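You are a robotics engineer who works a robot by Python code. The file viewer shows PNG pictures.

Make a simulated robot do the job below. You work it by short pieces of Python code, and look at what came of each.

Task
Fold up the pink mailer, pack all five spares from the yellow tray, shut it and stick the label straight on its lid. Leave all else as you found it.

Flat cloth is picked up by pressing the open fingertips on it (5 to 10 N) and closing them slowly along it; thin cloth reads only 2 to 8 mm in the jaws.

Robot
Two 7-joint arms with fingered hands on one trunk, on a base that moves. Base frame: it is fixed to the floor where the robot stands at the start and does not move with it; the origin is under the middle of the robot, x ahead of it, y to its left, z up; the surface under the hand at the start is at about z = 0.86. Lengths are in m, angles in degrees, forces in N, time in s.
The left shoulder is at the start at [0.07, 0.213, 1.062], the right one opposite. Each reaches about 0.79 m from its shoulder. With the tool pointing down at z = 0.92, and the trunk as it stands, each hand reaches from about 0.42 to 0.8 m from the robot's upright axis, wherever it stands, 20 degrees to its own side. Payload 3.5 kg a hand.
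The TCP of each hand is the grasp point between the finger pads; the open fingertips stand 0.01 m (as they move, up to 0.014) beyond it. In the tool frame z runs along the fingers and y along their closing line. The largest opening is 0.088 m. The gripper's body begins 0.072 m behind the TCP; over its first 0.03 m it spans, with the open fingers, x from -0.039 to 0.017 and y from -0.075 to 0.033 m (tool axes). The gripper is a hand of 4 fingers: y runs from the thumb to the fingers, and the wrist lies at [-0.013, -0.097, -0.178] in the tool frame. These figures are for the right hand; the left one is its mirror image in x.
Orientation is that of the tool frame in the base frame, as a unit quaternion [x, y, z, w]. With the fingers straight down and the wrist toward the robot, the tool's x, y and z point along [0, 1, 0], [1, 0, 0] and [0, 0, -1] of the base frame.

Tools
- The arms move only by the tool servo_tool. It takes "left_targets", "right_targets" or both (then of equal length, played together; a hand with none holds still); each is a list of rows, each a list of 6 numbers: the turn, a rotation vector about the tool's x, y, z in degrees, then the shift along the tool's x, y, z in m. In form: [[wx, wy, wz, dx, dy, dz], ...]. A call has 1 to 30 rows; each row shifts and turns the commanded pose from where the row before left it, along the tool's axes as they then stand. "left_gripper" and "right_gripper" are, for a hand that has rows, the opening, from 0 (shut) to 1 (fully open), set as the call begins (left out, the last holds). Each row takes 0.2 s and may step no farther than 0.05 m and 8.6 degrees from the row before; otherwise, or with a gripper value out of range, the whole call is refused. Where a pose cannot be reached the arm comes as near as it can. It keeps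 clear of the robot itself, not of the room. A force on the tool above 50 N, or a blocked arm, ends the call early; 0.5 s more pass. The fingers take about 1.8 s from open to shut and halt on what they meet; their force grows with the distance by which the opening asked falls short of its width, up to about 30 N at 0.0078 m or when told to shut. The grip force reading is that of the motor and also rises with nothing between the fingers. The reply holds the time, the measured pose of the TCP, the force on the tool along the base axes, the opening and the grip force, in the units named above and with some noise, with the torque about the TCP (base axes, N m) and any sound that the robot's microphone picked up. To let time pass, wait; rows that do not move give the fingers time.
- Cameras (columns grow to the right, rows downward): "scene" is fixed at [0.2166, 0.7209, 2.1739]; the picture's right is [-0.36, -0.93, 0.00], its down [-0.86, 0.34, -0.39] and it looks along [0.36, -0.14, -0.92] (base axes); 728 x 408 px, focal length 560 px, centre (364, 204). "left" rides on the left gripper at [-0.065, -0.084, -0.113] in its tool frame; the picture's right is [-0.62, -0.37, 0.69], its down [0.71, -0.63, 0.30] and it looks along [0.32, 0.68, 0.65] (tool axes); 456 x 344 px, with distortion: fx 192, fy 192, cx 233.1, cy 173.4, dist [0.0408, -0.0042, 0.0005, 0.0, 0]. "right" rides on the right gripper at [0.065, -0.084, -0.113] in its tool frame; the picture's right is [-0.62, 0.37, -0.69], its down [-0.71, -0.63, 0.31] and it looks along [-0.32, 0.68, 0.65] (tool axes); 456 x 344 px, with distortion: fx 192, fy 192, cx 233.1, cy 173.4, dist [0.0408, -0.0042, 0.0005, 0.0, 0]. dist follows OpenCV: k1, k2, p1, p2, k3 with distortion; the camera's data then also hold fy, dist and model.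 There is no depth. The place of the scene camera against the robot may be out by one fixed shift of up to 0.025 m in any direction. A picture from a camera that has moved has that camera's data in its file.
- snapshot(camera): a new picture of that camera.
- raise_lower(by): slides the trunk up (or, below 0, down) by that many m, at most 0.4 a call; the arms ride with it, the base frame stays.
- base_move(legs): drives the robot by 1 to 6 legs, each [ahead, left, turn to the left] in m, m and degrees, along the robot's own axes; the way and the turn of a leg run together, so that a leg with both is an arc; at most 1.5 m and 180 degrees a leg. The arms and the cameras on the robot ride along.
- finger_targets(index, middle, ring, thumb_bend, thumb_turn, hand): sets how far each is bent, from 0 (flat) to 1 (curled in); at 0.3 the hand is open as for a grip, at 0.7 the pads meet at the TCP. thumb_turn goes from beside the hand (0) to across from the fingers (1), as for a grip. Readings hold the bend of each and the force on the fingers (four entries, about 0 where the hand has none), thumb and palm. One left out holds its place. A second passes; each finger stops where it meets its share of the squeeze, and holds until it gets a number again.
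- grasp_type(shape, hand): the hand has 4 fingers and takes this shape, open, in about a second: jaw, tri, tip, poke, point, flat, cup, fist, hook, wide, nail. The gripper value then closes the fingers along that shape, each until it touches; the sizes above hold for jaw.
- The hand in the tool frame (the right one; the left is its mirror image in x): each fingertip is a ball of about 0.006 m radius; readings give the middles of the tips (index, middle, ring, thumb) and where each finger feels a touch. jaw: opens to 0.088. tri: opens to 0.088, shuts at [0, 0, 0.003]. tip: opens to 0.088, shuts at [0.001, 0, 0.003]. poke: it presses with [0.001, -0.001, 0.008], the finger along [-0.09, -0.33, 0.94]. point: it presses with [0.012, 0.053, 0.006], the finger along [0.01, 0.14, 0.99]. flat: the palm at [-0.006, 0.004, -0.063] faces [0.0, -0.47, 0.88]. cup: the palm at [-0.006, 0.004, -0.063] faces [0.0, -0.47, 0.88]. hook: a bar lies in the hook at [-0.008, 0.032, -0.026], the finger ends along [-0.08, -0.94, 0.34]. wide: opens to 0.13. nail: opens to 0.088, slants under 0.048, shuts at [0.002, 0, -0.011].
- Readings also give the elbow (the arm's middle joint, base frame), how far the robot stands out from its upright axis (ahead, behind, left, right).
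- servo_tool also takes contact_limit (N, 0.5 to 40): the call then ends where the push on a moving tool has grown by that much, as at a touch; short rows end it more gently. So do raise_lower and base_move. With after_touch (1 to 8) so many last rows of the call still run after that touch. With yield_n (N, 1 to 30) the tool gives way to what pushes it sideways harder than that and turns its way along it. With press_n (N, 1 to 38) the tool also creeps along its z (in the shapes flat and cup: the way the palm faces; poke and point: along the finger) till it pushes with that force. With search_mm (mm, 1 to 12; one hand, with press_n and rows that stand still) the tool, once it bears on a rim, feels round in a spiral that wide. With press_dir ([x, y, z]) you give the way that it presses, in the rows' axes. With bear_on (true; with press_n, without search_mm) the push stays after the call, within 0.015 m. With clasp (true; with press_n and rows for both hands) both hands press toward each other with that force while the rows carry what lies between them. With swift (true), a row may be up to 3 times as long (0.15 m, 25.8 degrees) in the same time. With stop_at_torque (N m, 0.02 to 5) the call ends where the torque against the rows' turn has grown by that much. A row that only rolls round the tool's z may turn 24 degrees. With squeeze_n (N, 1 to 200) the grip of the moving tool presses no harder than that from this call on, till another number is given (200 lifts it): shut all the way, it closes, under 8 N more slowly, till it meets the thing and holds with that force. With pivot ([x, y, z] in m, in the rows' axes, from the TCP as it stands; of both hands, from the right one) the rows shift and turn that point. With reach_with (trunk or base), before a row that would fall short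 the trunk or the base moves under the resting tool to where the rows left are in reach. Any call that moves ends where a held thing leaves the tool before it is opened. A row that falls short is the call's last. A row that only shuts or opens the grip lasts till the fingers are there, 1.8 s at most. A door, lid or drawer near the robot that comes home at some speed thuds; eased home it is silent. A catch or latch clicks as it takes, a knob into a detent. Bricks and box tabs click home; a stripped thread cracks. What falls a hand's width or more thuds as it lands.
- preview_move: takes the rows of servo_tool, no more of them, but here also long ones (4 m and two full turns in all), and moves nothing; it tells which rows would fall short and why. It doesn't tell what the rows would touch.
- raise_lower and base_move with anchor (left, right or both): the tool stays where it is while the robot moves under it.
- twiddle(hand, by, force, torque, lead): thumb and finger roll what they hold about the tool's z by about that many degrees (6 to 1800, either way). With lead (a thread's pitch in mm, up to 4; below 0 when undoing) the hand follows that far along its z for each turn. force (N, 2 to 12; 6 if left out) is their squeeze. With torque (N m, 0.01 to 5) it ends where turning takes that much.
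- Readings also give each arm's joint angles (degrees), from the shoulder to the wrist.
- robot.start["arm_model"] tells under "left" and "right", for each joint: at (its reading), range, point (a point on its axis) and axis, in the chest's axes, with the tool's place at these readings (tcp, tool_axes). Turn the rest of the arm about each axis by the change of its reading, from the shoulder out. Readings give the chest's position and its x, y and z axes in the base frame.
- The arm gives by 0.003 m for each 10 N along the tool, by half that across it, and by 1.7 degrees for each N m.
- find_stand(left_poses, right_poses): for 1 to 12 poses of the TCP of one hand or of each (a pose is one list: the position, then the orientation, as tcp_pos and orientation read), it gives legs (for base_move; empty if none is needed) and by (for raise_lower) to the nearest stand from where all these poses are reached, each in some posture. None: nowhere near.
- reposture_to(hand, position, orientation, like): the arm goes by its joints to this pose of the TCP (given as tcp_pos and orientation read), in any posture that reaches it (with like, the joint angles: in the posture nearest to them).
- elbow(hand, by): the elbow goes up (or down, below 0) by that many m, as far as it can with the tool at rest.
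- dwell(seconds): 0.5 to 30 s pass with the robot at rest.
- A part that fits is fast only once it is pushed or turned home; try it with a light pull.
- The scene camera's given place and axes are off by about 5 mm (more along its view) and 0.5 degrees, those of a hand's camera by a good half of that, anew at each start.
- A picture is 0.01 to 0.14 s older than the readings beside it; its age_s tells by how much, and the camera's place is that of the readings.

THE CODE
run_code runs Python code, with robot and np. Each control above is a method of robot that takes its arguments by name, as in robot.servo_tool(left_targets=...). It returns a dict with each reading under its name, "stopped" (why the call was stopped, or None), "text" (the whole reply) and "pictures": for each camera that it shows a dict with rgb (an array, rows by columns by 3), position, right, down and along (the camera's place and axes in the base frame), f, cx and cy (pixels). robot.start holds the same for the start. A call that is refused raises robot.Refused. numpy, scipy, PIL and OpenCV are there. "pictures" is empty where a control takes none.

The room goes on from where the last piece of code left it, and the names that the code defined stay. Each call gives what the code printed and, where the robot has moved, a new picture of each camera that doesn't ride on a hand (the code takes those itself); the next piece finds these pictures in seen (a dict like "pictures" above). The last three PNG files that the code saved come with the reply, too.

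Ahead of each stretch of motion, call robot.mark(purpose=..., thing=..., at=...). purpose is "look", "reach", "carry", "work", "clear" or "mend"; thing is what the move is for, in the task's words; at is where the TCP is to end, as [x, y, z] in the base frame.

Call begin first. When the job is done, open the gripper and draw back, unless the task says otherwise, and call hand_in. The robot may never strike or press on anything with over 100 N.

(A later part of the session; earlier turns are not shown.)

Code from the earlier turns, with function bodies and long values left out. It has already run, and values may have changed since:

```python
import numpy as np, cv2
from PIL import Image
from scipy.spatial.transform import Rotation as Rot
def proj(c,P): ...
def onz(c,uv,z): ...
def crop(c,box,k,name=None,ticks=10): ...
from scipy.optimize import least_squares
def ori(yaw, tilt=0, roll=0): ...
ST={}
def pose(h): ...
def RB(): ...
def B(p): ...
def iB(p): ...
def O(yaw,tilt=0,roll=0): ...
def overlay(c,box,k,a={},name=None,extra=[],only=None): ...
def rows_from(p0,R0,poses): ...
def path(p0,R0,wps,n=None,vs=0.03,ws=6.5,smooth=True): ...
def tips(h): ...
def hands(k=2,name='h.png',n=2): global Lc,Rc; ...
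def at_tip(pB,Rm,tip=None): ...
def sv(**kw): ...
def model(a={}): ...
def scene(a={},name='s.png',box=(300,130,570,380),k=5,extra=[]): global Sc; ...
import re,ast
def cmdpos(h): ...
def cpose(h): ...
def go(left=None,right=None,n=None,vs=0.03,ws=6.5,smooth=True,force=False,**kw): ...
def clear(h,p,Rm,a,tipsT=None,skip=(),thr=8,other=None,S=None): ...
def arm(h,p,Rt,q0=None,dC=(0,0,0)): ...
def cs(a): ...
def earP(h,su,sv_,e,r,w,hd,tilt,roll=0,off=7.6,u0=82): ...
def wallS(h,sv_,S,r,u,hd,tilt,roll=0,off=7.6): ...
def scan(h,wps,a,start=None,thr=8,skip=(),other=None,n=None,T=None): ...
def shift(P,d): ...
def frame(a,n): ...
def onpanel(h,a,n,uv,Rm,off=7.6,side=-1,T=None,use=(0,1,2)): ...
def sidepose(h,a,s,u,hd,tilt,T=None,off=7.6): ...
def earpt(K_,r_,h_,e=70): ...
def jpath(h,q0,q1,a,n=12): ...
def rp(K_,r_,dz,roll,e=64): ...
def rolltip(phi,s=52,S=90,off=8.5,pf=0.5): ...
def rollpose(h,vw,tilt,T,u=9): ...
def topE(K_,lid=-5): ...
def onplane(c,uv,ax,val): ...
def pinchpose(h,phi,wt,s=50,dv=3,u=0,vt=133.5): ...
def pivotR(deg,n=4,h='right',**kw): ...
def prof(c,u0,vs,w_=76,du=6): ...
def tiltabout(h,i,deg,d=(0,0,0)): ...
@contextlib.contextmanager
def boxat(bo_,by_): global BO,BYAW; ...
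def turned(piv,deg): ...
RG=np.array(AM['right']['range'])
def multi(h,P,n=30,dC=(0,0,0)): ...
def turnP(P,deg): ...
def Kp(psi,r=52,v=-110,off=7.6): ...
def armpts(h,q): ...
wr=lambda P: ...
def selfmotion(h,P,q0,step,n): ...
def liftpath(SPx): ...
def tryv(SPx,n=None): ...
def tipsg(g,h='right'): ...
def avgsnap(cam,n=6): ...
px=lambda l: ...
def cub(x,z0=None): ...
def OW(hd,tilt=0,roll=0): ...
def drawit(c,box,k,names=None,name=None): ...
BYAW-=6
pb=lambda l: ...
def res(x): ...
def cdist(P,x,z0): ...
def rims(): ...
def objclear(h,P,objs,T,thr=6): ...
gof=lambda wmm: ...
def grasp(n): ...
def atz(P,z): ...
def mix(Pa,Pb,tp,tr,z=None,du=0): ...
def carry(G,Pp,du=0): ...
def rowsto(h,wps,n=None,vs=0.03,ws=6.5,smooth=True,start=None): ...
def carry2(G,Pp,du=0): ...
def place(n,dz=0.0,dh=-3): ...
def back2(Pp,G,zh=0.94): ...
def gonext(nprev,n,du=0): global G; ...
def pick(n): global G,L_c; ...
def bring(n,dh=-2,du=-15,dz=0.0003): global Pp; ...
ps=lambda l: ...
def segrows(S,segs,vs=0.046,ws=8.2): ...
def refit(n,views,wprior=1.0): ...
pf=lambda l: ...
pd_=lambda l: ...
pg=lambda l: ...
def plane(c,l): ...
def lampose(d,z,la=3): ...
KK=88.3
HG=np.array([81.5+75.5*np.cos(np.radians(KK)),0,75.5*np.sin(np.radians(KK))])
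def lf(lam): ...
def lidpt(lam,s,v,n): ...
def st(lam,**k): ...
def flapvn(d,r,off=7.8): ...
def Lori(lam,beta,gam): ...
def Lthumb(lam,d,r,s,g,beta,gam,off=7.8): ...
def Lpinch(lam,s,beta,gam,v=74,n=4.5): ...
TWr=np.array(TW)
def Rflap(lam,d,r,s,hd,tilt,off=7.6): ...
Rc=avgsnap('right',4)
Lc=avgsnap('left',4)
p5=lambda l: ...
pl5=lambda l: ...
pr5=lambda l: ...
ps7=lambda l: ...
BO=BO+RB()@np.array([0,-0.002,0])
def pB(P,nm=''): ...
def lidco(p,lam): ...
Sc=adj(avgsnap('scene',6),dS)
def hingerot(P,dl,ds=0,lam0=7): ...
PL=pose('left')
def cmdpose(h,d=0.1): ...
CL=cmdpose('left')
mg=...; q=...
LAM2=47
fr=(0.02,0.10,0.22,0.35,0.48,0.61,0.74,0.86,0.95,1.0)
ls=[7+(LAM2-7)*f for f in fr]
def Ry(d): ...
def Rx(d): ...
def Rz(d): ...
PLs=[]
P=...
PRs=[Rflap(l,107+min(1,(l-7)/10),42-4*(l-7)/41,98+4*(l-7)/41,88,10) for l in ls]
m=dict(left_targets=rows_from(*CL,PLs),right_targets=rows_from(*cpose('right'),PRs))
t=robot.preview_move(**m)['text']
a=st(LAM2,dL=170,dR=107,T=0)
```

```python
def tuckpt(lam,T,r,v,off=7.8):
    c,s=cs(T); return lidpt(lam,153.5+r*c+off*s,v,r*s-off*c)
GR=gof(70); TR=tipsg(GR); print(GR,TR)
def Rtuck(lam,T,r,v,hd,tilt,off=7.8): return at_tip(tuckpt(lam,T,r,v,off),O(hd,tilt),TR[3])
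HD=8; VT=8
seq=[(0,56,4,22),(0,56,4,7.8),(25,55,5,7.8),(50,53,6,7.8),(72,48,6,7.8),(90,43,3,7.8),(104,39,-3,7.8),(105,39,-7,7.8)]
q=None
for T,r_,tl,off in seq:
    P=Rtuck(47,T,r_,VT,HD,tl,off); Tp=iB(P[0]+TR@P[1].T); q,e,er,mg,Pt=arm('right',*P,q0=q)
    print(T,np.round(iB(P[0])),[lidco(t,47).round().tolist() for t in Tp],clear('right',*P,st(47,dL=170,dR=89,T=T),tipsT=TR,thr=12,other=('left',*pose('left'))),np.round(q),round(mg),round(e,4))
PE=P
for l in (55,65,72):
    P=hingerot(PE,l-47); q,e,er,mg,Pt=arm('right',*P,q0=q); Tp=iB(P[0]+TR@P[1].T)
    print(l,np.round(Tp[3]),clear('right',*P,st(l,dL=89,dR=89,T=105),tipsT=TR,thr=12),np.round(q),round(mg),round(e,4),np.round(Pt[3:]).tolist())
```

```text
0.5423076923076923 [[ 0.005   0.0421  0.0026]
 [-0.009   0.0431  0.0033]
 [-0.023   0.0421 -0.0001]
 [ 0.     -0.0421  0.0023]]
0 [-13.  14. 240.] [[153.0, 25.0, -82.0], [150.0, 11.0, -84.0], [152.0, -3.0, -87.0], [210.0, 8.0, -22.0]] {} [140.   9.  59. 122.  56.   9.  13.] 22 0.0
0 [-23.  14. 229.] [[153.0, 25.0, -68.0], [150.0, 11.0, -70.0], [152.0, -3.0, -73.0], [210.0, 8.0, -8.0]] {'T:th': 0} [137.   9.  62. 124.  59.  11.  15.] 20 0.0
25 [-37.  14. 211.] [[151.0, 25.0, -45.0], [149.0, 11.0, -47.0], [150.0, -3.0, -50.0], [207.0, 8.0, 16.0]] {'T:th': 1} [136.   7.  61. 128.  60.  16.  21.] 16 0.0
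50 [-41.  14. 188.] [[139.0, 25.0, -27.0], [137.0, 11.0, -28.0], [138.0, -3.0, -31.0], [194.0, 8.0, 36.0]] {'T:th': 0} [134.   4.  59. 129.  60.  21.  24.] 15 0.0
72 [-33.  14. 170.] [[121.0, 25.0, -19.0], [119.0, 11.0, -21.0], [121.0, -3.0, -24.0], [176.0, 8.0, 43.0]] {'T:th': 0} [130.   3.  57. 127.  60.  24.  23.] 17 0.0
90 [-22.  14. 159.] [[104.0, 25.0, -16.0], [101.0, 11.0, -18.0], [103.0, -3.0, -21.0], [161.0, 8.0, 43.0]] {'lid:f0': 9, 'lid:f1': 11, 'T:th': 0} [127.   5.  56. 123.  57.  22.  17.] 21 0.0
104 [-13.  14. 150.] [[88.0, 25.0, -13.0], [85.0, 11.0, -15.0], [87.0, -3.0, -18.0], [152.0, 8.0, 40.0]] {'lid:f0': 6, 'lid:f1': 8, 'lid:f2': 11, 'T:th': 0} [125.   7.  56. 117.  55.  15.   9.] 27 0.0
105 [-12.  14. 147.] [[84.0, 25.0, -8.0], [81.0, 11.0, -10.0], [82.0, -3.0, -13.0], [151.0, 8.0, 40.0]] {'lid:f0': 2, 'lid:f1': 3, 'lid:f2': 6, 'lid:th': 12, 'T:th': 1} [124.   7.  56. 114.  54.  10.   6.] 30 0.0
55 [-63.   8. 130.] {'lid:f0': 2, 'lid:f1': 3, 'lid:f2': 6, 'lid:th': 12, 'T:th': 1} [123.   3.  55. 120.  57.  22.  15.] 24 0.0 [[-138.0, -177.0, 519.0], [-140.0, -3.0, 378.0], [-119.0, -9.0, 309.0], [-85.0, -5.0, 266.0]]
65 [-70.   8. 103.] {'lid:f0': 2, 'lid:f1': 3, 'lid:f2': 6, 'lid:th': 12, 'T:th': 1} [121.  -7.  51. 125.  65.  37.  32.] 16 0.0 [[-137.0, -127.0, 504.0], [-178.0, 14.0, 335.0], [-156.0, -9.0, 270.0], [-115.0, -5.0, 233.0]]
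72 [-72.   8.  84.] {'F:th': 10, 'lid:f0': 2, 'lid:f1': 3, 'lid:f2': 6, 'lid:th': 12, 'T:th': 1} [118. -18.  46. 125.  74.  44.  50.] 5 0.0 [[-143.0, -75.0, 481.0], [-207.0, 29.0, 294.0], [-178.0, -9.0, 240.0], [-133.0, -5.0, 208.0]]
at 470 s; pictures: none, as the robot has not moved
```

```python
print(RG)
def Rtuck2(lam,T,r,v,hd,pitch,off=7.8,G=None):
    # heading hd, then pitched about the hinge direction
    Rm=RB()@Rot.from_rotvec(np.array([0,-1.,0])*np.radians(pitch)).as_matrix()@ori(hd,0)
    return at_tip(tuckpt(lam,T,r,v,off),Rm,(TR if G is None else tipsg(G))[3])
for HD,VT,wd in ((20,-15,74),(30,-20,80),(40,-30,90)):
    TR=tipsg(gof(wd)); q=None; print('hd',HD)
    for T,r_,tl,off in seq:
        P=Rtuck2(47,T,r_,VT,HD,tl,off); Tp=iB(P[0]+TR@P[1].T); q,e,er,mg,Pt=arm('right',*P,q0=q)
        print(' ',T,np.round(iB(P[0])),lidco(Tp[0],47).round(),clear('right',*P,st(47,dL=170,dR=89,T=T),tipsT=TR,thr=10,other=('left',*pose('left'))),np.round(q),round(mg),round(e,4))
    PE=P
    for l in (60,72):
        P=hingerot(PE,l-47); q,e,er,mg,Pt=arm('right',*P,q0=q); Tp=iB(P[0]+TR@P[1].T)
        print(' ',l,np.round(Tp[3]),np.round(q),round(mg),round(e,4),np.round(Pt[3:]).tolist())
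```

```text
[[ -66.  170.]
 [ -23.  147.]
 [-147.  147.]
 [   2.  144.]
 [ -84.   84.]
 [-115.  115.]
 [-172.  172.]]
hd 20
  0 [-13.   0. 240.] [154.  20. -81.] {} [139.  17.  58. 125.  49.  11.  -5.] 19 0.0
  0 [-23.   0. 229.] [154.  20. -67.] {'T:th': 0} [134.  19.  63. 127.  55.  14.  -4.] 17 0.0
  25 [-37.   0. 210.] [152.  20. -44.] {'T:th': 1} [133.  17.  62. 131.  56.  19.   1.] 13 0.0
  50 [-41.   0. 188.] [140.  20. -26.] {'T:th': 0} [130.  15.  60. 132.  56.  25.   3.] 12 0.0
  72 [-33.   0. 170.] [122.  20. -18.] {'T:th': 0} [127.  14.  58. 130.  54.  28.   1.] 14 0.0
  90 [-22.   0. 158.] [105.  20. -15.] {'lid:f0': 8, 'T:th': 0} [124.  16.  57. 126.  52.  25.  -5.] 18 0.0
  104 [-13.   0. 150.] [ 89.  20. -12.] {'lid:f0': 5, 'lid:f1': 8, 'T:th': 0} [122.  18.  58. 120.  50.  17. -11.] 24 0.0
  105 [-12.   0. 147.] [85. 20. -8.] {'lid:f0': 1, 'lid:f1': 4, 'lid:f2': 9, 'T:th': 0} [121.  18.  58. 117.  49.  12. -13.] 27 0.0
  60 [-67. -15. 117.] [118.  13.  54. 126.  52.  36.  -3.] 18 0.0 [[-129.0, -226.0, 496.0], [-139.0, -47.0, 363.0], [-131.0, -45.0, 291.0], [-95.0, -34.0, 250.0]]
  72 [-72. -15.  84.] [115.  -2.  47. 130.  64.  55.  21.] 14 0.0 [[-121.0, -150.0, 477.0], [-181.0, -18.0, 308.0], [-171.0, -45.0, 242.0], [-128.0, -34.0, 209.0]]
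hd 30
  0 [-14.   4. 239.] [155.  32. -80.] {} [138.  21.  56. 124.  43.   9. -19.] 20 0.0
  0 [-24.   4. 229.] [155.  32. -66.] {'T:th': 0} [132.  24.  64. 126.  50.  13. -19.] 18 0.0
  25 [-38.   4. 210.] [153.  32. -42.] {'T:th': 1} [129.  23.  64. 130.  52.  19. -15.] 14 0.0
  50 [-42.   4. 188.] [141.  32. -24.] {'T:th': 0} [126.  22.  62. 132.  52.  25. -14.] 12 0.0
  72 [-34.   4. 170.] [124.  32. -16.] {'lid:f0': 9, 'T:th': 0} [123.  22.  61. 130.  50.  28. -17.] 14 0.0
  90 [-23.   4. 158.] [106.  32. -14.] {'lid:f0': 7, 'T:th': 0} [120.  23.  60. 125.  48.  25. -22.] 19 0.0
  104 [-13.   4. 150.] [ 91.  32. -11.] {'lid:f0': 4, 'lid:f1': 8, 'T:th': 0} [118.  23.  60. 119.  46.  16. -26.] 25 0.0
  105 [-13.   4. 146.] [87. 32. -7.] {'lid:f0': 0, 'lid:f1': 4, 'T:th': 0} [118.  23.  60. 116.  46.  11. -27.] 28 0.0
  60 [-67. -20. 117.] [114.  21.  57. 126.  46.  35. -23.] 18 0.0 [[-128.0, -265.0, 475.0], [-126.0, -73.0, 362.0], [-122.0, -56.0, 292.0], [-89.0, -39.0, 251.0]]
  72 [-72. -20.  84.] [108.  15.  53. 130.  50.  58. -17.] 14 0.0 [[-112.0, -236.0, 447.0], [-154.0, -60.0, 316.0], [-163.0, -56.0, 244.0], [-122.0, -39.0, 211.0]]
hd 40
  0 [-15.   4. 238.] [157.  41. -78.] {} [137.  25.  54. 123.  36.   6. -32.] 21 0.0
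  0 [-24.   4. 228.] [157.  41. -64.] {'T:th': 0} [130.  28.  63. 125.  45.  10. -33.] 19 0.0
  25 [-39.   4. 209.] [155.  41. -41.] {'T:th': 1} [126.  29.  66. 129.  48.  17. -32.] 15 0.0
  50 [-42.   4. 186.] [143.  41. -22.] {'T:th': 0} [122.  28.  65. 131.  47.  23. -32.] 13 0.0
  72 [-35.   4. 169.] [125.  41. -14.] {'lid:f0': 8, 'T:th': 0, 'hand:f0/f0': 29} [118.  28.  64. 129.  46.  25. -35.] 15 0.0
  90 [-24.   4. 157.] [108.  41. -12.] {'lid:f0': 5, 'T:th': 0} [116.  29.  63. 124.  44.  21. -39.] 20 0.0
  104 [-14.   4. 149.] [93. 41. -9.] {'lid:f0': 2, 'lid:f1': 8, 'T:th': 0} [115.  28.  63. 118.  43.  13. -42.] 26 0.0
  105 [-14.   4. 145.] [89. 41. -5.] {'lid:f0': -2, 'lid:f1': 3, 'lid:th': 9, 'T:th': 1} [114.  28.  62. 115.  42.   7. -42.] 29 0.0
  60 [-67. -30. 117.] [111.  28.  60. 125.  40.  31. -43.] 19 0.0 [[-133.0, -298.0, 455.0], [-114.0, -97.0, 358.0], [-111.0, -68.0, 292.0], [-82.0, -47.0, 251.0]]
  72 [-72. -30.  84.] [103.  27.  56. 130.  33.  54. -52.] 14 0.0 [[-123.0, -295.0, 419.0], [-138.0, -101.0, 309.0], [-152.0, -68.0, 246.0], [-114.0, -47.0, 212.0]]
at 470 s; pictures: none, as the robot has not moved
```

```python
HD=25; VT=-18; GR=gof(78); TR=tipsg(GR)
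a=st(47,dL=170,dR=89,T=0)
RT0=Rtuck2(47,0,55,VT,HD,4,off=16)
S0=cpose('right')
WR_=[shift(S0,(0,-38,12)),(B([-32,-222,205]),O(74,8)),(B([-20,-160,275]),O(52,6)),shift(RT0,(4,-25,32)),RT0]
PP=path(*S0,WR_,None,0.036,7,True); print(len(PP))
for i,(p,Rm) in enumerate(PP):
    g=max(GR,1-((i+1)*0.2)/1.8*0.6)
    print('  ',i,round(g,2),np.round(iB(p)),clear('right',p,Rm,a,tipsT=tipsg(g),thr=22,other=('left',*pose('left'))))
FT=[Rtuck2(47,T,r_,VT,HD,tl,off) for T,r_,tl,off in [(0,55,4,7.8),(25,55,5,7.8),(50,53,6,7.8),(72,48,6,7.8),(90,43,3,7.8),(104,39,-3,7.8),(105,39,-6.5,7.8)]]
r1=rowsto('right',WR_,vs=0.036,ws=7); r2=rowsto('right',FT+[hingerot(FT[-1],12),hingerot(FT[-1],25)],start=RT0,n=12,smooth=False)
print(robot.preview_move(right_targets=r1+r2)['text'])
```

```text
14
   0 0.93 [ -36. -197.   96.] {'dR:f0': 7, 'dR:f1': 6, 'dR:f2': 8}
   1 0.87 [ -35. -219.  113.] {}
   2 0.8 [ -34. -220.  147.] {}
   3 0.73 [ -33. -221.  180.] {}
   4 0.67 [ -31. -217.  210.] {}
   5 0.6 [ -28. -199.  231.] {}
   6 0.6 [ -24. -180.  252.] {}
   7 0.6 [ -20. -162.  273.] {}
   8 0.6 [ -18. -131.  273.] {}
   9 0.6 [-17. -98. 271.] {}
   10 0.6 [-15. -66. 269.] {}
   11 0.6 [-13. -33. 267.] {}
   12 0.6 [-15.  -9. 248.] {'T:th': 19}
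   13 0.6 [-16.   2. 234.] {'T:th': 9}
every row is in reach
right fingertips at the last pose, as now bent (base frame): [[0.562, 0.585, 0.994], [0.567, 0.571, 0.994], [0.572, 0.557, 1.0], [0.436, 0.533, 0.954]]
at 470 s; pictures: scene
```

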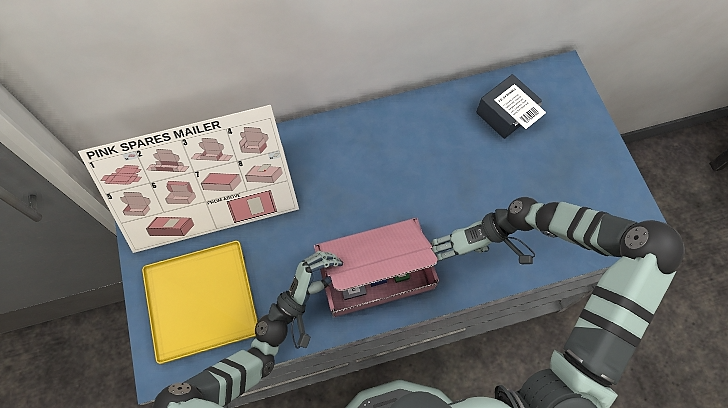

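```python
robot.mark(purpose='reach',thing='tuck flap of the lid',at=[float(x) for x in RT0[0]])
r=sv(right_targets=r1,right_gripper=float(GR))
print(np.round(tips('right')),[lidco(t,47).round().tolist() for t in tips('right')])
scene(a,box=(280,170,490,380),k=5); hands(2)
```

```text
t 473.7 stopped: None
  left B [ -8.6  84.7 156.9] F(box) [-0.3  0.8  2.7] w 0.0076 g 15.6 ff [5.3, 5.2, 1.5, 0.1, 10.3, 0.1] q [ 60.  45.  60.  96. -65. -20. -64.]
  right B [-16.8   2.5 233.1] F(box) [-0.5 -0.3 -0.3] w 0.0796 g 0.1 ff [0.0, 0.0, 0.0, 0.0, 0.0, 0.0] q [153.   6.  38. 127.  23.   9.  -5.]
  > right joints allow a turn about the tool's z of: [50.0, -180.0]
[[ 22.  26. 231.]
 [ 28.  13. 233.]
 [ 34.   1. 237.]
 [-59. -17. 227.]] [[151.0, 26.0, -72.0], [148.0, 14.0, -77.0], [147.0, 1.0, -84.0], [208.0, -16.0, -14.0]]
at 474 s; pictures: scene, s.png, h.png
```

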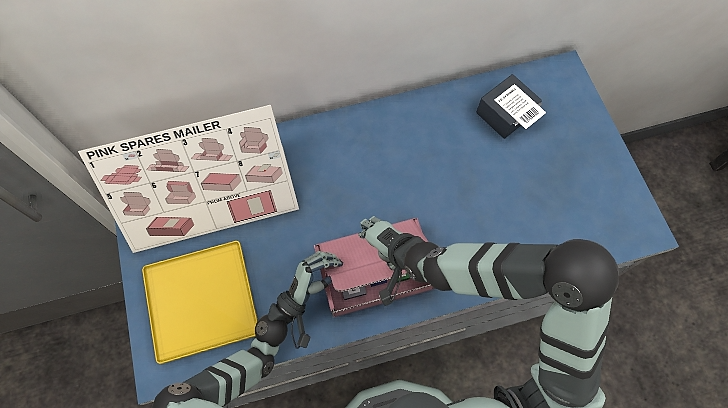

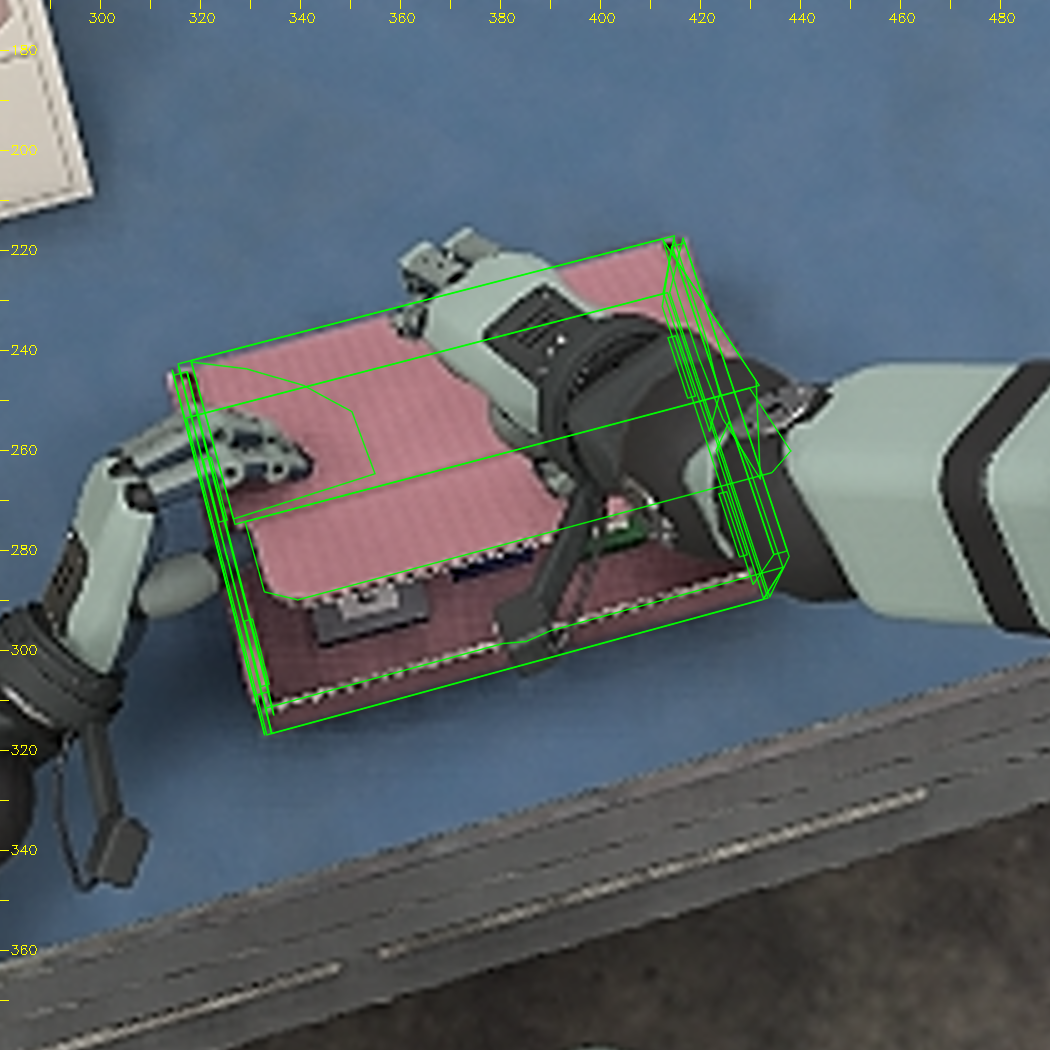

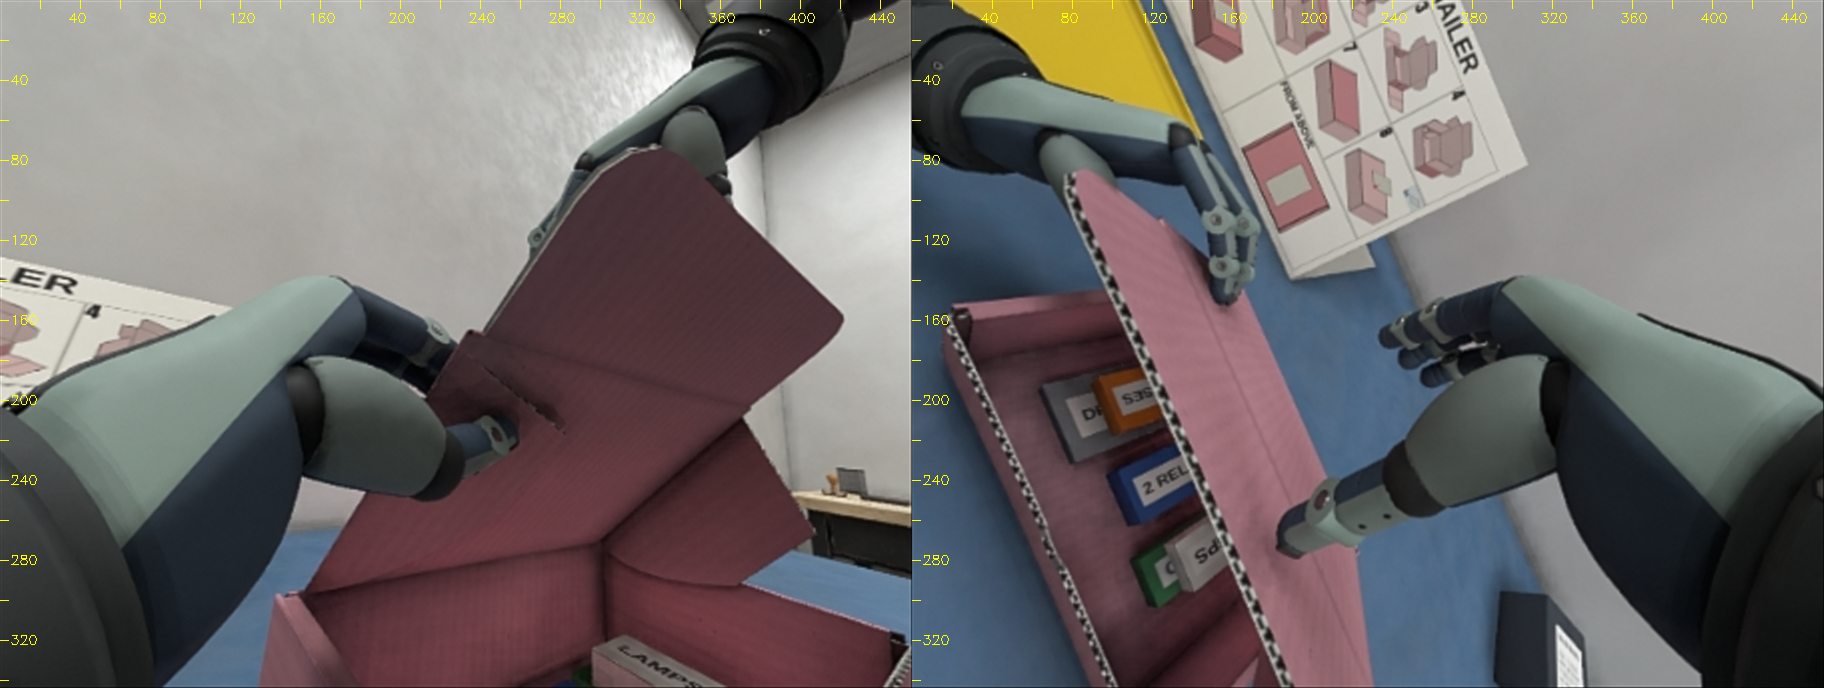

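```python
robot.mark(purpose='work',thing='tuck flap of the lid',at=[float(x) for x in FT[-1][0]])
r=go(right=FT,vs=0.011,ws=3.5)
print(np.round(tips('right')),[lidco(t,47).round().tolist() for t in tips('right')])
a=st(47,dL=170,dR=89,T=104)
scene(a,box=(280,170,490,380),k=5); hands(2)
overlay(Lc,(150,100,456,344),4,a,name='o.png')
```

```text
t 476.7 stopped: None
  left B [ -6.6  86.1 154.3] F(box) [ 1.4 -0.  -8.7] w 0.0057 g 15.2 ff [1.1, 3.6, 5.7, 0.0, 17.5, 0.1] q [ 60.  45.  60.  95. -65. -20. -64.]
  right B [-12.8   0.4 150.8] F(box) [-2.7 -2.9  8.4] w 0.079 g 0.1 ff [0.1, 0.0, 0.0, 0.0, 8.8, 0.1] q [138.   4.  32. 119.  18.   7. -10.]
  > right joints allow a turn about the tool's z of: [50.0, -210.0]
[[ 25.  24. 142.]
 [ 31.  11. 142.]
 [ 37.  -1. 145.]
 [-55. -20. 154.]] [[88.0, 24.0, -8.0], [84.0, 11.0, -13.0], [81.0, -1.0, -19.0], [154.0, -20.0, 37.0]]
at 477 s; pictures: scene, s.png, h.png, o.png
```

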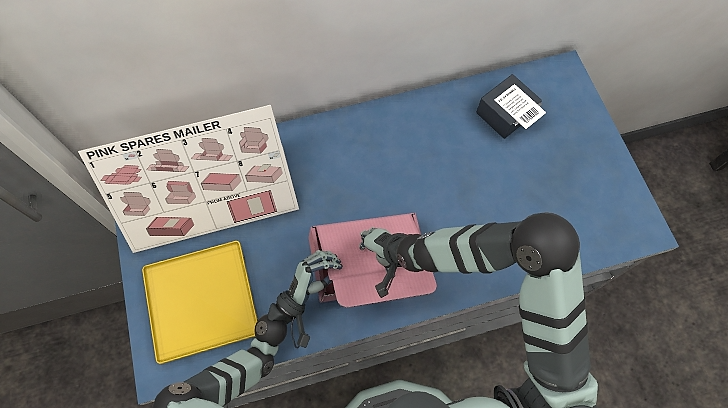

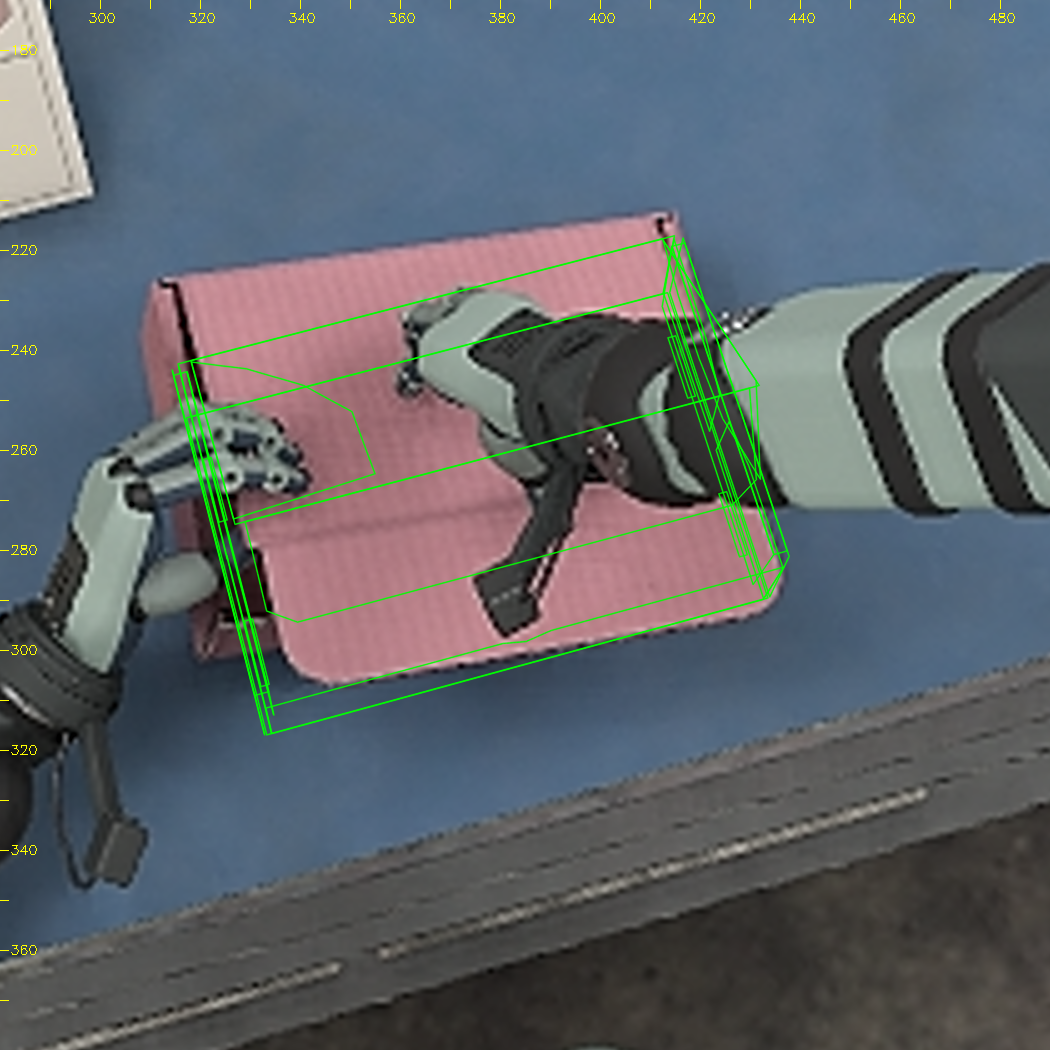

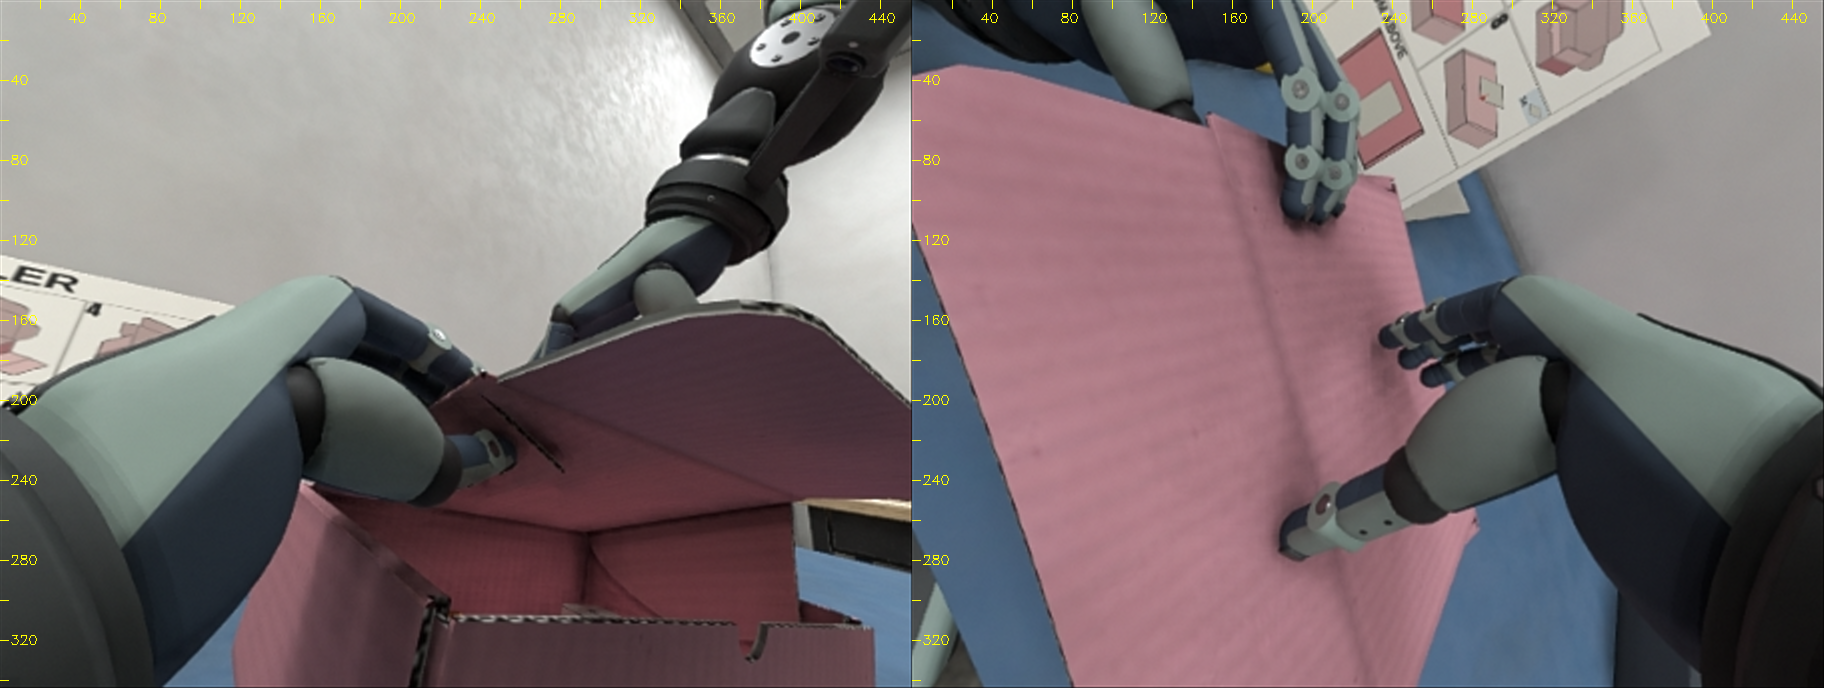

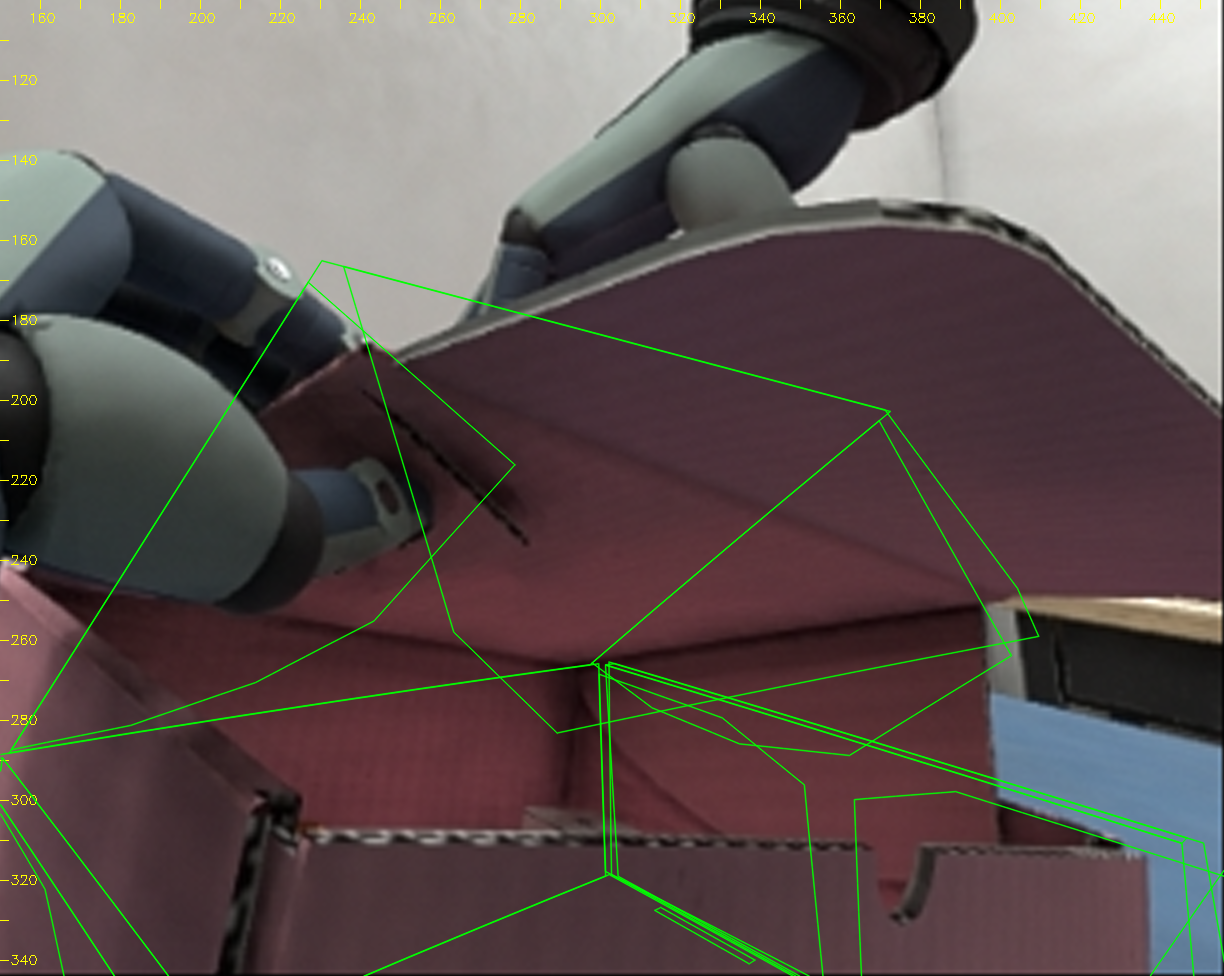

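```python
def fit6(obs,a,free,x0=None):
    # obs: (camera, panel|None, index|point, pixel); returns rotation, shift (box mm), angles
    def pts(x):
        aa=dict(a); aa.update(zip(free,x[6:])); M=model(aa); Q=Rot.from_rotvec(np.radians(x[3:6])).as_matrix()
        return [Q@(M[n][i] if n else np.array(i,float))+x[:3] for c,n,i,uv in obs],aa,Q
    def r(x): return np.concatenate([proj(o[0],B(p))[0]-np.array(o[3]) for o,p in zip(obs,pts(x)[0])])
    o=least_squares(r,np.r_[np.zeros(6) if x0 is None else x0,[a[k] for k in free]],loss='soft_l1',f_scale=1.5)
    _,aa,Q=pts(o.x); print('shift',np.round(o.x[:3],1),'rot',np.round(o.x[3:6],1),{k:round(float(aa[k]),1) for k in free},'res',np.round(o.fun,1).tolist()); return Q,o.x[:3],aa
obs=[(Sc,'SL',2,(310.5,226.8)),(Sc,'lid',3,(315.5,226)),(Sc,'lid',0,(411.5,213)),(Sc,'SR',2,(415,212.7)),(Sc,'SL',0,(320,302)),(Sc,'SL',3,(308.5,238)),(Sc,'T',3,(346,306.5)),(Sc,'T',2,(429,293)),
     (Lc,'F',5,(219,305)),(Lc,'F',1,(437,313)),(Lc,'lid',0,(295,265)),(Lc,'SL',2,(150,240)),(Lc,'lid',2,(242,186)),(Lc,'lid',1,(398,250)),(Rc,'lid',2,(150,57)),(Rc,'SL',2,(241,89))]
Q6,t6,a6=fit6(obs,st(65,dL=170,dR=89,T=20),['lid','T'],x0=[10,10,30,10,-10,-5])
M=model(a6); print('lam',a6['lid']-90+KK)
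print('base corners',np.round(M['base']@Q6.T+t6).tolist())
def ov6(c,box,k,name):
    im=crop(c,box,k)
    for n,Pp in M.items():
        if n not in ('base','F','K','lid','T','SL','SR','dR','dL'): continue
        Pp=Pp@Q6.T+t6; Qq=np.vstack([np.linspace(Pp[i],Pp[(i+1)%len(Pp)],8) for i in range(len(Pp))]); uv=(proj(c,B(Qq))-box[:2])*k
        for p0,p1 in zip(uv[:-1],uv[1:]):
            if abs(p0).max()<5000 and abs(p1).max()<5000: cv2.line(im,tuple(np.round(p0*8).astype(int)),tuple(np.round(p1*8).astype(int)),(0,255,0),1,cv2.LINE_AA,3)
    Image.fromarray(im).save(name)
ov6(Sc,(290,190,460,330),6,'s.png'); ov6(Lc,(100,100,456,344),3,'o.png')
for h in ('left','right'): print(h,[lidco((t-t6)@Q6,a6['lid']-90+KK).round().tolist() for t in tips(h)])
```

```text
shift [21.5 16.4 20.4] rot [ 9.7 -0.2 -4.8] {'lid': 71.6, 'T': 15.7} res [1.6, -1.3, 0.5, -1.8, -0.1, 0.6, 0.6, 1.3, -0.2, 0.3, 1.0, -0.7, -4.3, 0.1, 2.9, 0.4, 4.8, -0.2, -0.3, 2.1, -2.8, -0.3, -2.1, -1.4, -8.9, 0.6, -0.0, -1.0, -0.2, -0.5, -0.8, 1.2]
lam 69.92997505193533
base corners [[-70.0, -100.0, -0.0], [92.0, -113.0, -1.0], [113.0, 132.0, 41.0], [-49.0, 146.0, 42.0]]
left [[130.0, 88.0, -6.0], [115.0, 88.0, -4.0], [101.0, 94.0, -4.0], [126.0, 86.0, 10.0]]
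right [[91.0, 28.0, -12.0], [85.0, 16.0, -17.0], [80.0, 5.0, -24.0], [169.0, -20.0, -5.0]]
at 477 s; pictures: s.png, o.png
```

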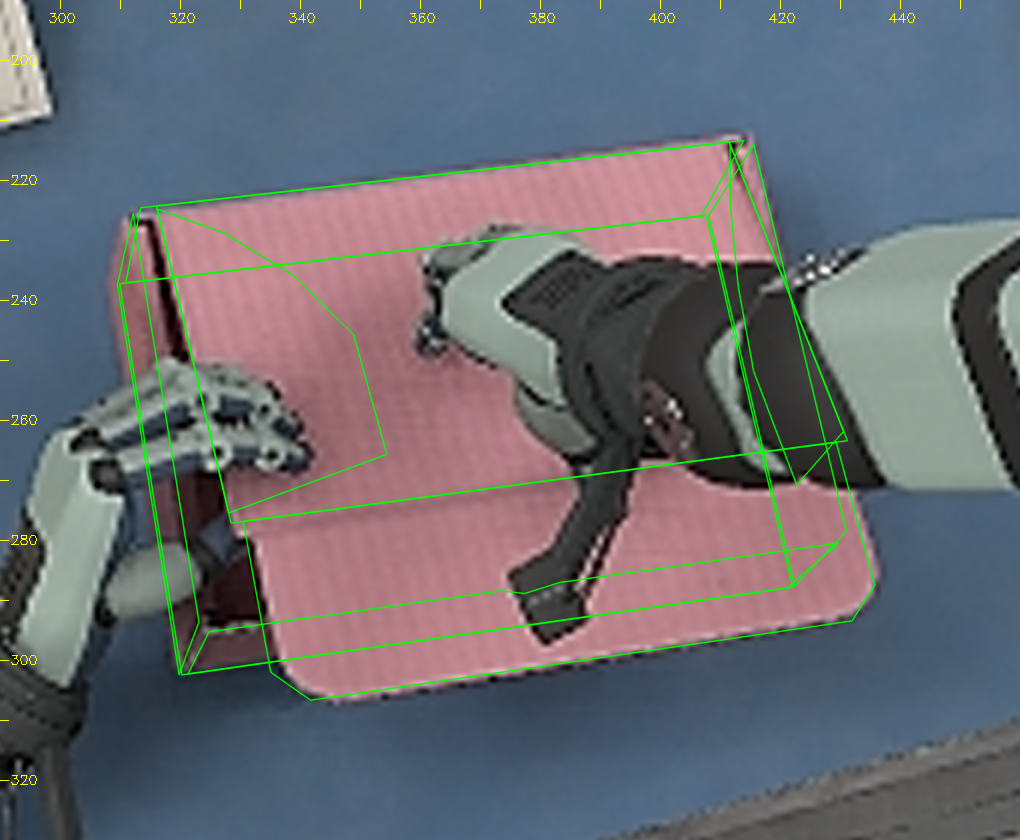

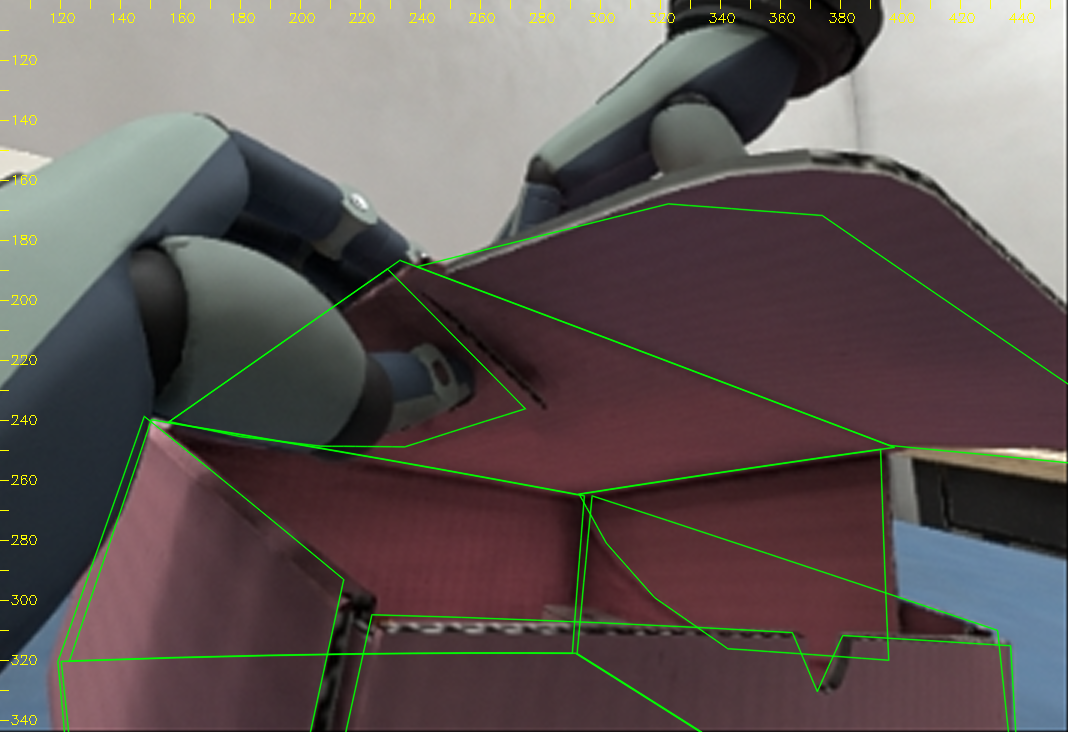

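```python
BO_old,BY_old=BO.copy(),BYAW
lam6=a6['lid']-90+KK
E0=(Q6@np.array([0,-125.,0])+t6); ex=Q6[:,0].copy(); ex[2]=0; ex/=np.linalg.norm(ex)
roll6=np.degrees(np.arcsin(Q6[2,1])); print('roll',roll6,'yaw',np.degrees(np.arctan2(ex[1],ex[0])))
def boxstate(f):
    Qr=Rot.from_rotvec(-ex*np.radians(roll6*f)).as_matrix(); return Qr@Q6, Qr@(t6-E0)+E0
def lidexact(p,lam):
    es,en=lf(lam); d=np.array(p)-HG; return np.array([d@es,d[1],d@en])
PL=pose('left'); PR=pose('right')
cL=lidexact((iB(PL[0])-t6)@Q6,lam6); cR=lidexact((tips('right')[3]-t6)@Q6,lam6); print(cL,cR)
LAM3=51; fs=[0.08,0.24,0.42,0.6,0.78,0.92,1.0]
yaw6=np.degrees(np.arctan2(ex[1],ex[0])); thR=np.array(ST['right_fingertips'])[3]
PLs=[];PRs=[]
for f in fs:
    Q,t=boxstate(f); l=lam6+(LAM3-lam6)*f
    pl=Q@lidpt(l,*cL)+t; pr=Q@lidpt(l,cR[0],cR[1],cR[2]-10*f)+t
    PLs.append((B(pl),Rz(yaw6*f)@PL[1])); PRs.append(at_tip(pr,PR[1],thR)); print(f,np.round(pl),np.round(pr))
Qf,tf=boxstate(1); BO_new=B([tf[0],tf[1],0]); BY_new=BYAW+yaw6; print(BO_new,BY_new)
with boxat(BO_new,BY_new):
    Lpose=PLs[-1]; q,e,er,mg,Pt=arm('left',*Lpose); print('L',np.round(q),np.round(Pt[3:]).tolist())
    for HD,VT,wd in ((-10,68,68),(-20,74,70),(0,60,66)):
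        TR=tipsg(gof(wd)); q=None; print('hd',HD)
        for T,r_,tl,off in [(8,57,8,18),(8,57,8,7.8),(30,56,9,7.8),(52,54,10,7.8),(72,50,10,7.8),(90,45,8,7.8),(104,40,3,7.8),(105,40,-1,7.8)]:
            P=Rtuck2(LAM3,T,r_,VT,HD,tl,off); Tp=iB(P[0]+TR@P[1].T); q,e,er,mg,Pt=arm('right',*P,q0=q)
            print(' ',T,np.round(iB(P[0])),lidco(Tp[0],LAM3).round(),lidco(Tp[2],LAM3).round(),clear('right',*P,st(LAM3,dL=170,dR=89,T=T),tipsT=TR,thr=8,other=('left',*Lpose)),np.round(q),round(mg),round(e,4))
        PE=P
        for l in (62,72):
            P=hingerot(PE,l-LAM3); q,e,er,mg,Pt=arm('right',*P,q0=q); Tp=iB(P[0]+TR@P[1].T)
            print(' ',l,np.round(Tp[3]),np.round(q),round(mg),round(e,4),np.round(Pt[3:]).tolist())
```

```text
roll 9.667912840267718 yaw -4.766059375739364
[126.3564  88.6175  -1.9037] [168.9499 -19.9822  -5.1466]
0.08 [ -5.  88. 155.] [-52. -19. 157.]
0.24 [ -2.  91. 156.] [-48. -17. 165.]
0.42 [  2.  94. 156.] [-42. -13. 172.]
0.6 [  6.  98. 157.] [-35.  -9. 179.]
0.78 [ 10. 102. 156.] [-27.  -5. 186.]
0.92 [ 14. 106. 156.] [-21.  -1. 191.]
1.0 [ 16. 108. 156.] [-17.   1. 193.]
[0.5605 0.5659 0.863 ] -11.114178962598796
L [ 53.  46.  76.  86. -55. -32. -57.] [[-285.0, 397.0, 234.0], [-158.0, 294.0, 82.0], [-93.0, 265.0, 95.0], [-65.0, 222.0, 115.0]]
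hd -10
  8 [-35.  61. 225.] [156.  59. -70.] [162.  31. -68.] {} [138. -17.  62. 104.  69.  -2.  41.] 6 0.0
  8 [-41.  61. 216.] [155.  59. -59.] [160.  31. -58.] {'T:th': 0} [137. -17.  62. 105.  70.  -1.  43.] 6 0.0
  30 [-50.  61. 197.] [151.  59. -39.] [156.  31. -38.] {'T:th': 0} [135. -20.  62. 107.  71.   2.  47.] 3 0.0
  52 [-50.  61. 177.] [139.  59. -24.] [144.  31. -22.] {'T:th': 1, 'hand:f0/f0': 24} [132. -22.  60. 107.  72.   6.  50.] 1 0.0
  72 [-42.  61. 161.] [122.  59. -16.] [128.  31. -14.] {'lid:f1': 8, 'lid:f2': 7, 'T:th': 0, 'hand:f0/f1': 19} [128. -22.  58. 105.  72.   8.  49.] 1 0.0
  90 [-30.  61. 150.] [105.  59. -15.] [111.  31. -13.] {'lid:f0': 8, 'lid:f1': 6, 'lid:f2': 6, 'T:th': 1, 'hand:f0/f1': 19} [125. -20.  57. 101.  71.   9.  44.] 3 0.0
  104 [-19.  61. 144.] [ 90.  59. -14.] [ 96.  31. -12.] {'lid:f0': 7, 'lid:f1': 5, 'lid:f2': 6, 'T:th': 1, 'hand:f0/f2': 23} [123. -17.  57.  97.  68.   6.  37.] 6 0.0
  105 [-18.  61. 140.] [ 86.  59. -10.] [92. 31. -9.] {'lid:f0': 2, 'lid:f1': 1, 'lid:f2': 2, 'T:th': 0, 'hand:f0/f2': 24} [122. -16.  57.  95.  67.   2.  33.] 7 0.0
  62 [-68.  68. 110.] [119. -22.  55. 100.  74.  15.  47.] 1 0.0 [[-173.0, -81.0, 484.0], [-196.0, 84.0, 335.0], [-156.0, 65.0, 278.0], [-116.0, 60.0, 240.0]]
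  72 [-72.  68.  83.] [109. -23.  53.  99.  84.  26.  59.] 0 0.0234 [[-159.0, -77.0, 443.0], [-201.0, 83.0, 293.0], [-165.0, 52.0, 239.0], [-121.0, 45.0, 207.0]]
hd -20
  8 [-36.  60. 225.] [157.  50. -69.] [166.  24. -64.] {} [139. -21.  60. 100.  71.  -9.  48.] 2 0.0
  8 [-42.  60. 216.] [156.  50. -59.] [164.  24. -54.] {'T:th': 0} [138. -22.  61. 101.  72.  -8.  50.] 1 0.0
  30 [-51.  60. 197.] [152.  50. -39.] [160.  24. -33.] {'T:th': 0} [135. -23.  61. 102.  74.  -5.  54.] 0 0.0013
  52 [-51.  60. 177.] [140.  50. -23.] [148.  24. -18.] {'T:th': 1} [130. -23.  61. 102.  77.  -0.  56.] 0 0.0056
  72 [-43.  60. 161.] [123.  50. -16.] [131.  24. -10.] {'lid:f1': 5, 'lid:f2': 3, 'T:th': 1, 'hand:f0/f1': 27} [126. -23.  60. 100.  78.   3.  55.] 0 0.0062
  90 [-31.  60. 150.] [106.  50. -14.] [114.  24.  -9.] {'lid:f0': 7, 'lid:f1': 4, 'lid:f2': 2, 'T:th': 1, 'hand:f0/f1': 27} [124. -23.  57.  96.  75.   3.  51.] 0 0.0026
  104 [-20.  60. 143.] [ 91.  50. -13.] [100.  24.  -9.] {'lid:f0': 6, 'lid:f1': 3, 'lid:f2': 2, 'T:th': 1} [123. -22.  55.  92.  71.  -1.  45.] 1 0.0
  105 [-19.  60. 140.] [87. 50. -9.] [96. 24. -5.] {'lid:f0': 2, 'lid:f1': -1, 'lid:f2': -2, 'T:th': 1, 'hand:th/th': 28} [122. -20.  55.  90.  70.  -4.  41.] 3 0.0
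  62 [-68.  74. 110.] [116. -23.  57.  94.  80.  10.  53.] 0 0.0075 [[-170.0, -77.0, 472.0], [-189.0, 100.0, 336.0], [-149.0, 77.0, 281.0], [-111.0, 65.0, 243.0]]
  72 [-72.  74.  83.] [109. -23.  53.  94.  84.  19.  67.] 0 0.0374 [[-159.0, -77.0, 443.0], [-186.0, 90.0, 297.0], [-149.0, 58.0, 243.0], [-108.0, 46.0, 209.0]]
hd 0
  8 [-36.  60. 225.] [158.  65. -68.] [160.  37. -70.] {} [137. -12.  62. 108.  66.   5.  33.] 11 0.0
  8 [-41.  60. 216.] [156.  65. -58.] [158.  37. -60.] {'T:th': 0} [136. -13.  63. 109.  67.   6.  34.] 10 0.0
  30 [-50.  60. 197.] [152.  65. -38.] [154.  37. -40.] {'T:th': 0} [134. -15.  62. 111.  68.   9.  39.] 8 0.0
  52 [-51.  60. 177.] [140.  65. -22.] [142.  37. -24.] {'T:th': 1, 'hand:f0/f0': 18} [131. -17.  61. 111.  70.  12.  41.] 6 0.0
  72 [-43.  60. 161.] [124.  65. -15.] [126.  37. -17.] {'T:th': 1, 'hand:f0/f1': 13} [127. -17.  59. 109.  70.  15.  40.] 6 0.0
  90 [-31.  60. 150.] [106.  65. -13.] [108.  37. -15.] {'lid:f0': 6, 'lid:f1': 7, 'T:th': 1, 'hand:f0/f1': 13} [124. -15.  58. 106.  68.  16.  35.] 8 0.0
  104 [-20.  60. 144.] [ 92.  65. -13.] [ 94.  37. -15.] {'lid:f0': 6, 'lid:f1': 6, 'lid:f2': 8, 'T:th': 1, 'hand:f0/f2': 17} [122. -12.  58. 101.  65.  12.  27.] 11 0.0
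  105 [-19.  60. 140.] [87. 65. -8.] [ 89.  37. -11.] {'lid:f0': 1, 'lid:f1': 2, 'lid:f2': 4, 'T:th': 1, 'hand:f0/f2': 17} [121. -10.  58.  99.  63.   8.  23.] 13 0.0
  62 [-68.  60. 110.] [118. -18.  56. 104.  71.  22.  38.] 5 0.0 [[-161.0, -101.0, 487.0], [-190.0, 64.0, 339.0], [-156.0, 47.0, 278.0], [-115.0, 47.0, 240.0]]
  72 [-72.  60.  83.] [109. -23.  54. 103.  84.  34.  51.] 0 0.0061 [[-159.0, -76.0, 443.0], [-217.0, 75.0, 289.0], [-182.0, 44.0, 235.0], [-136.0, 44.0, 204.0]]
at 477 s; pictures: none, as the robot has not moved
```

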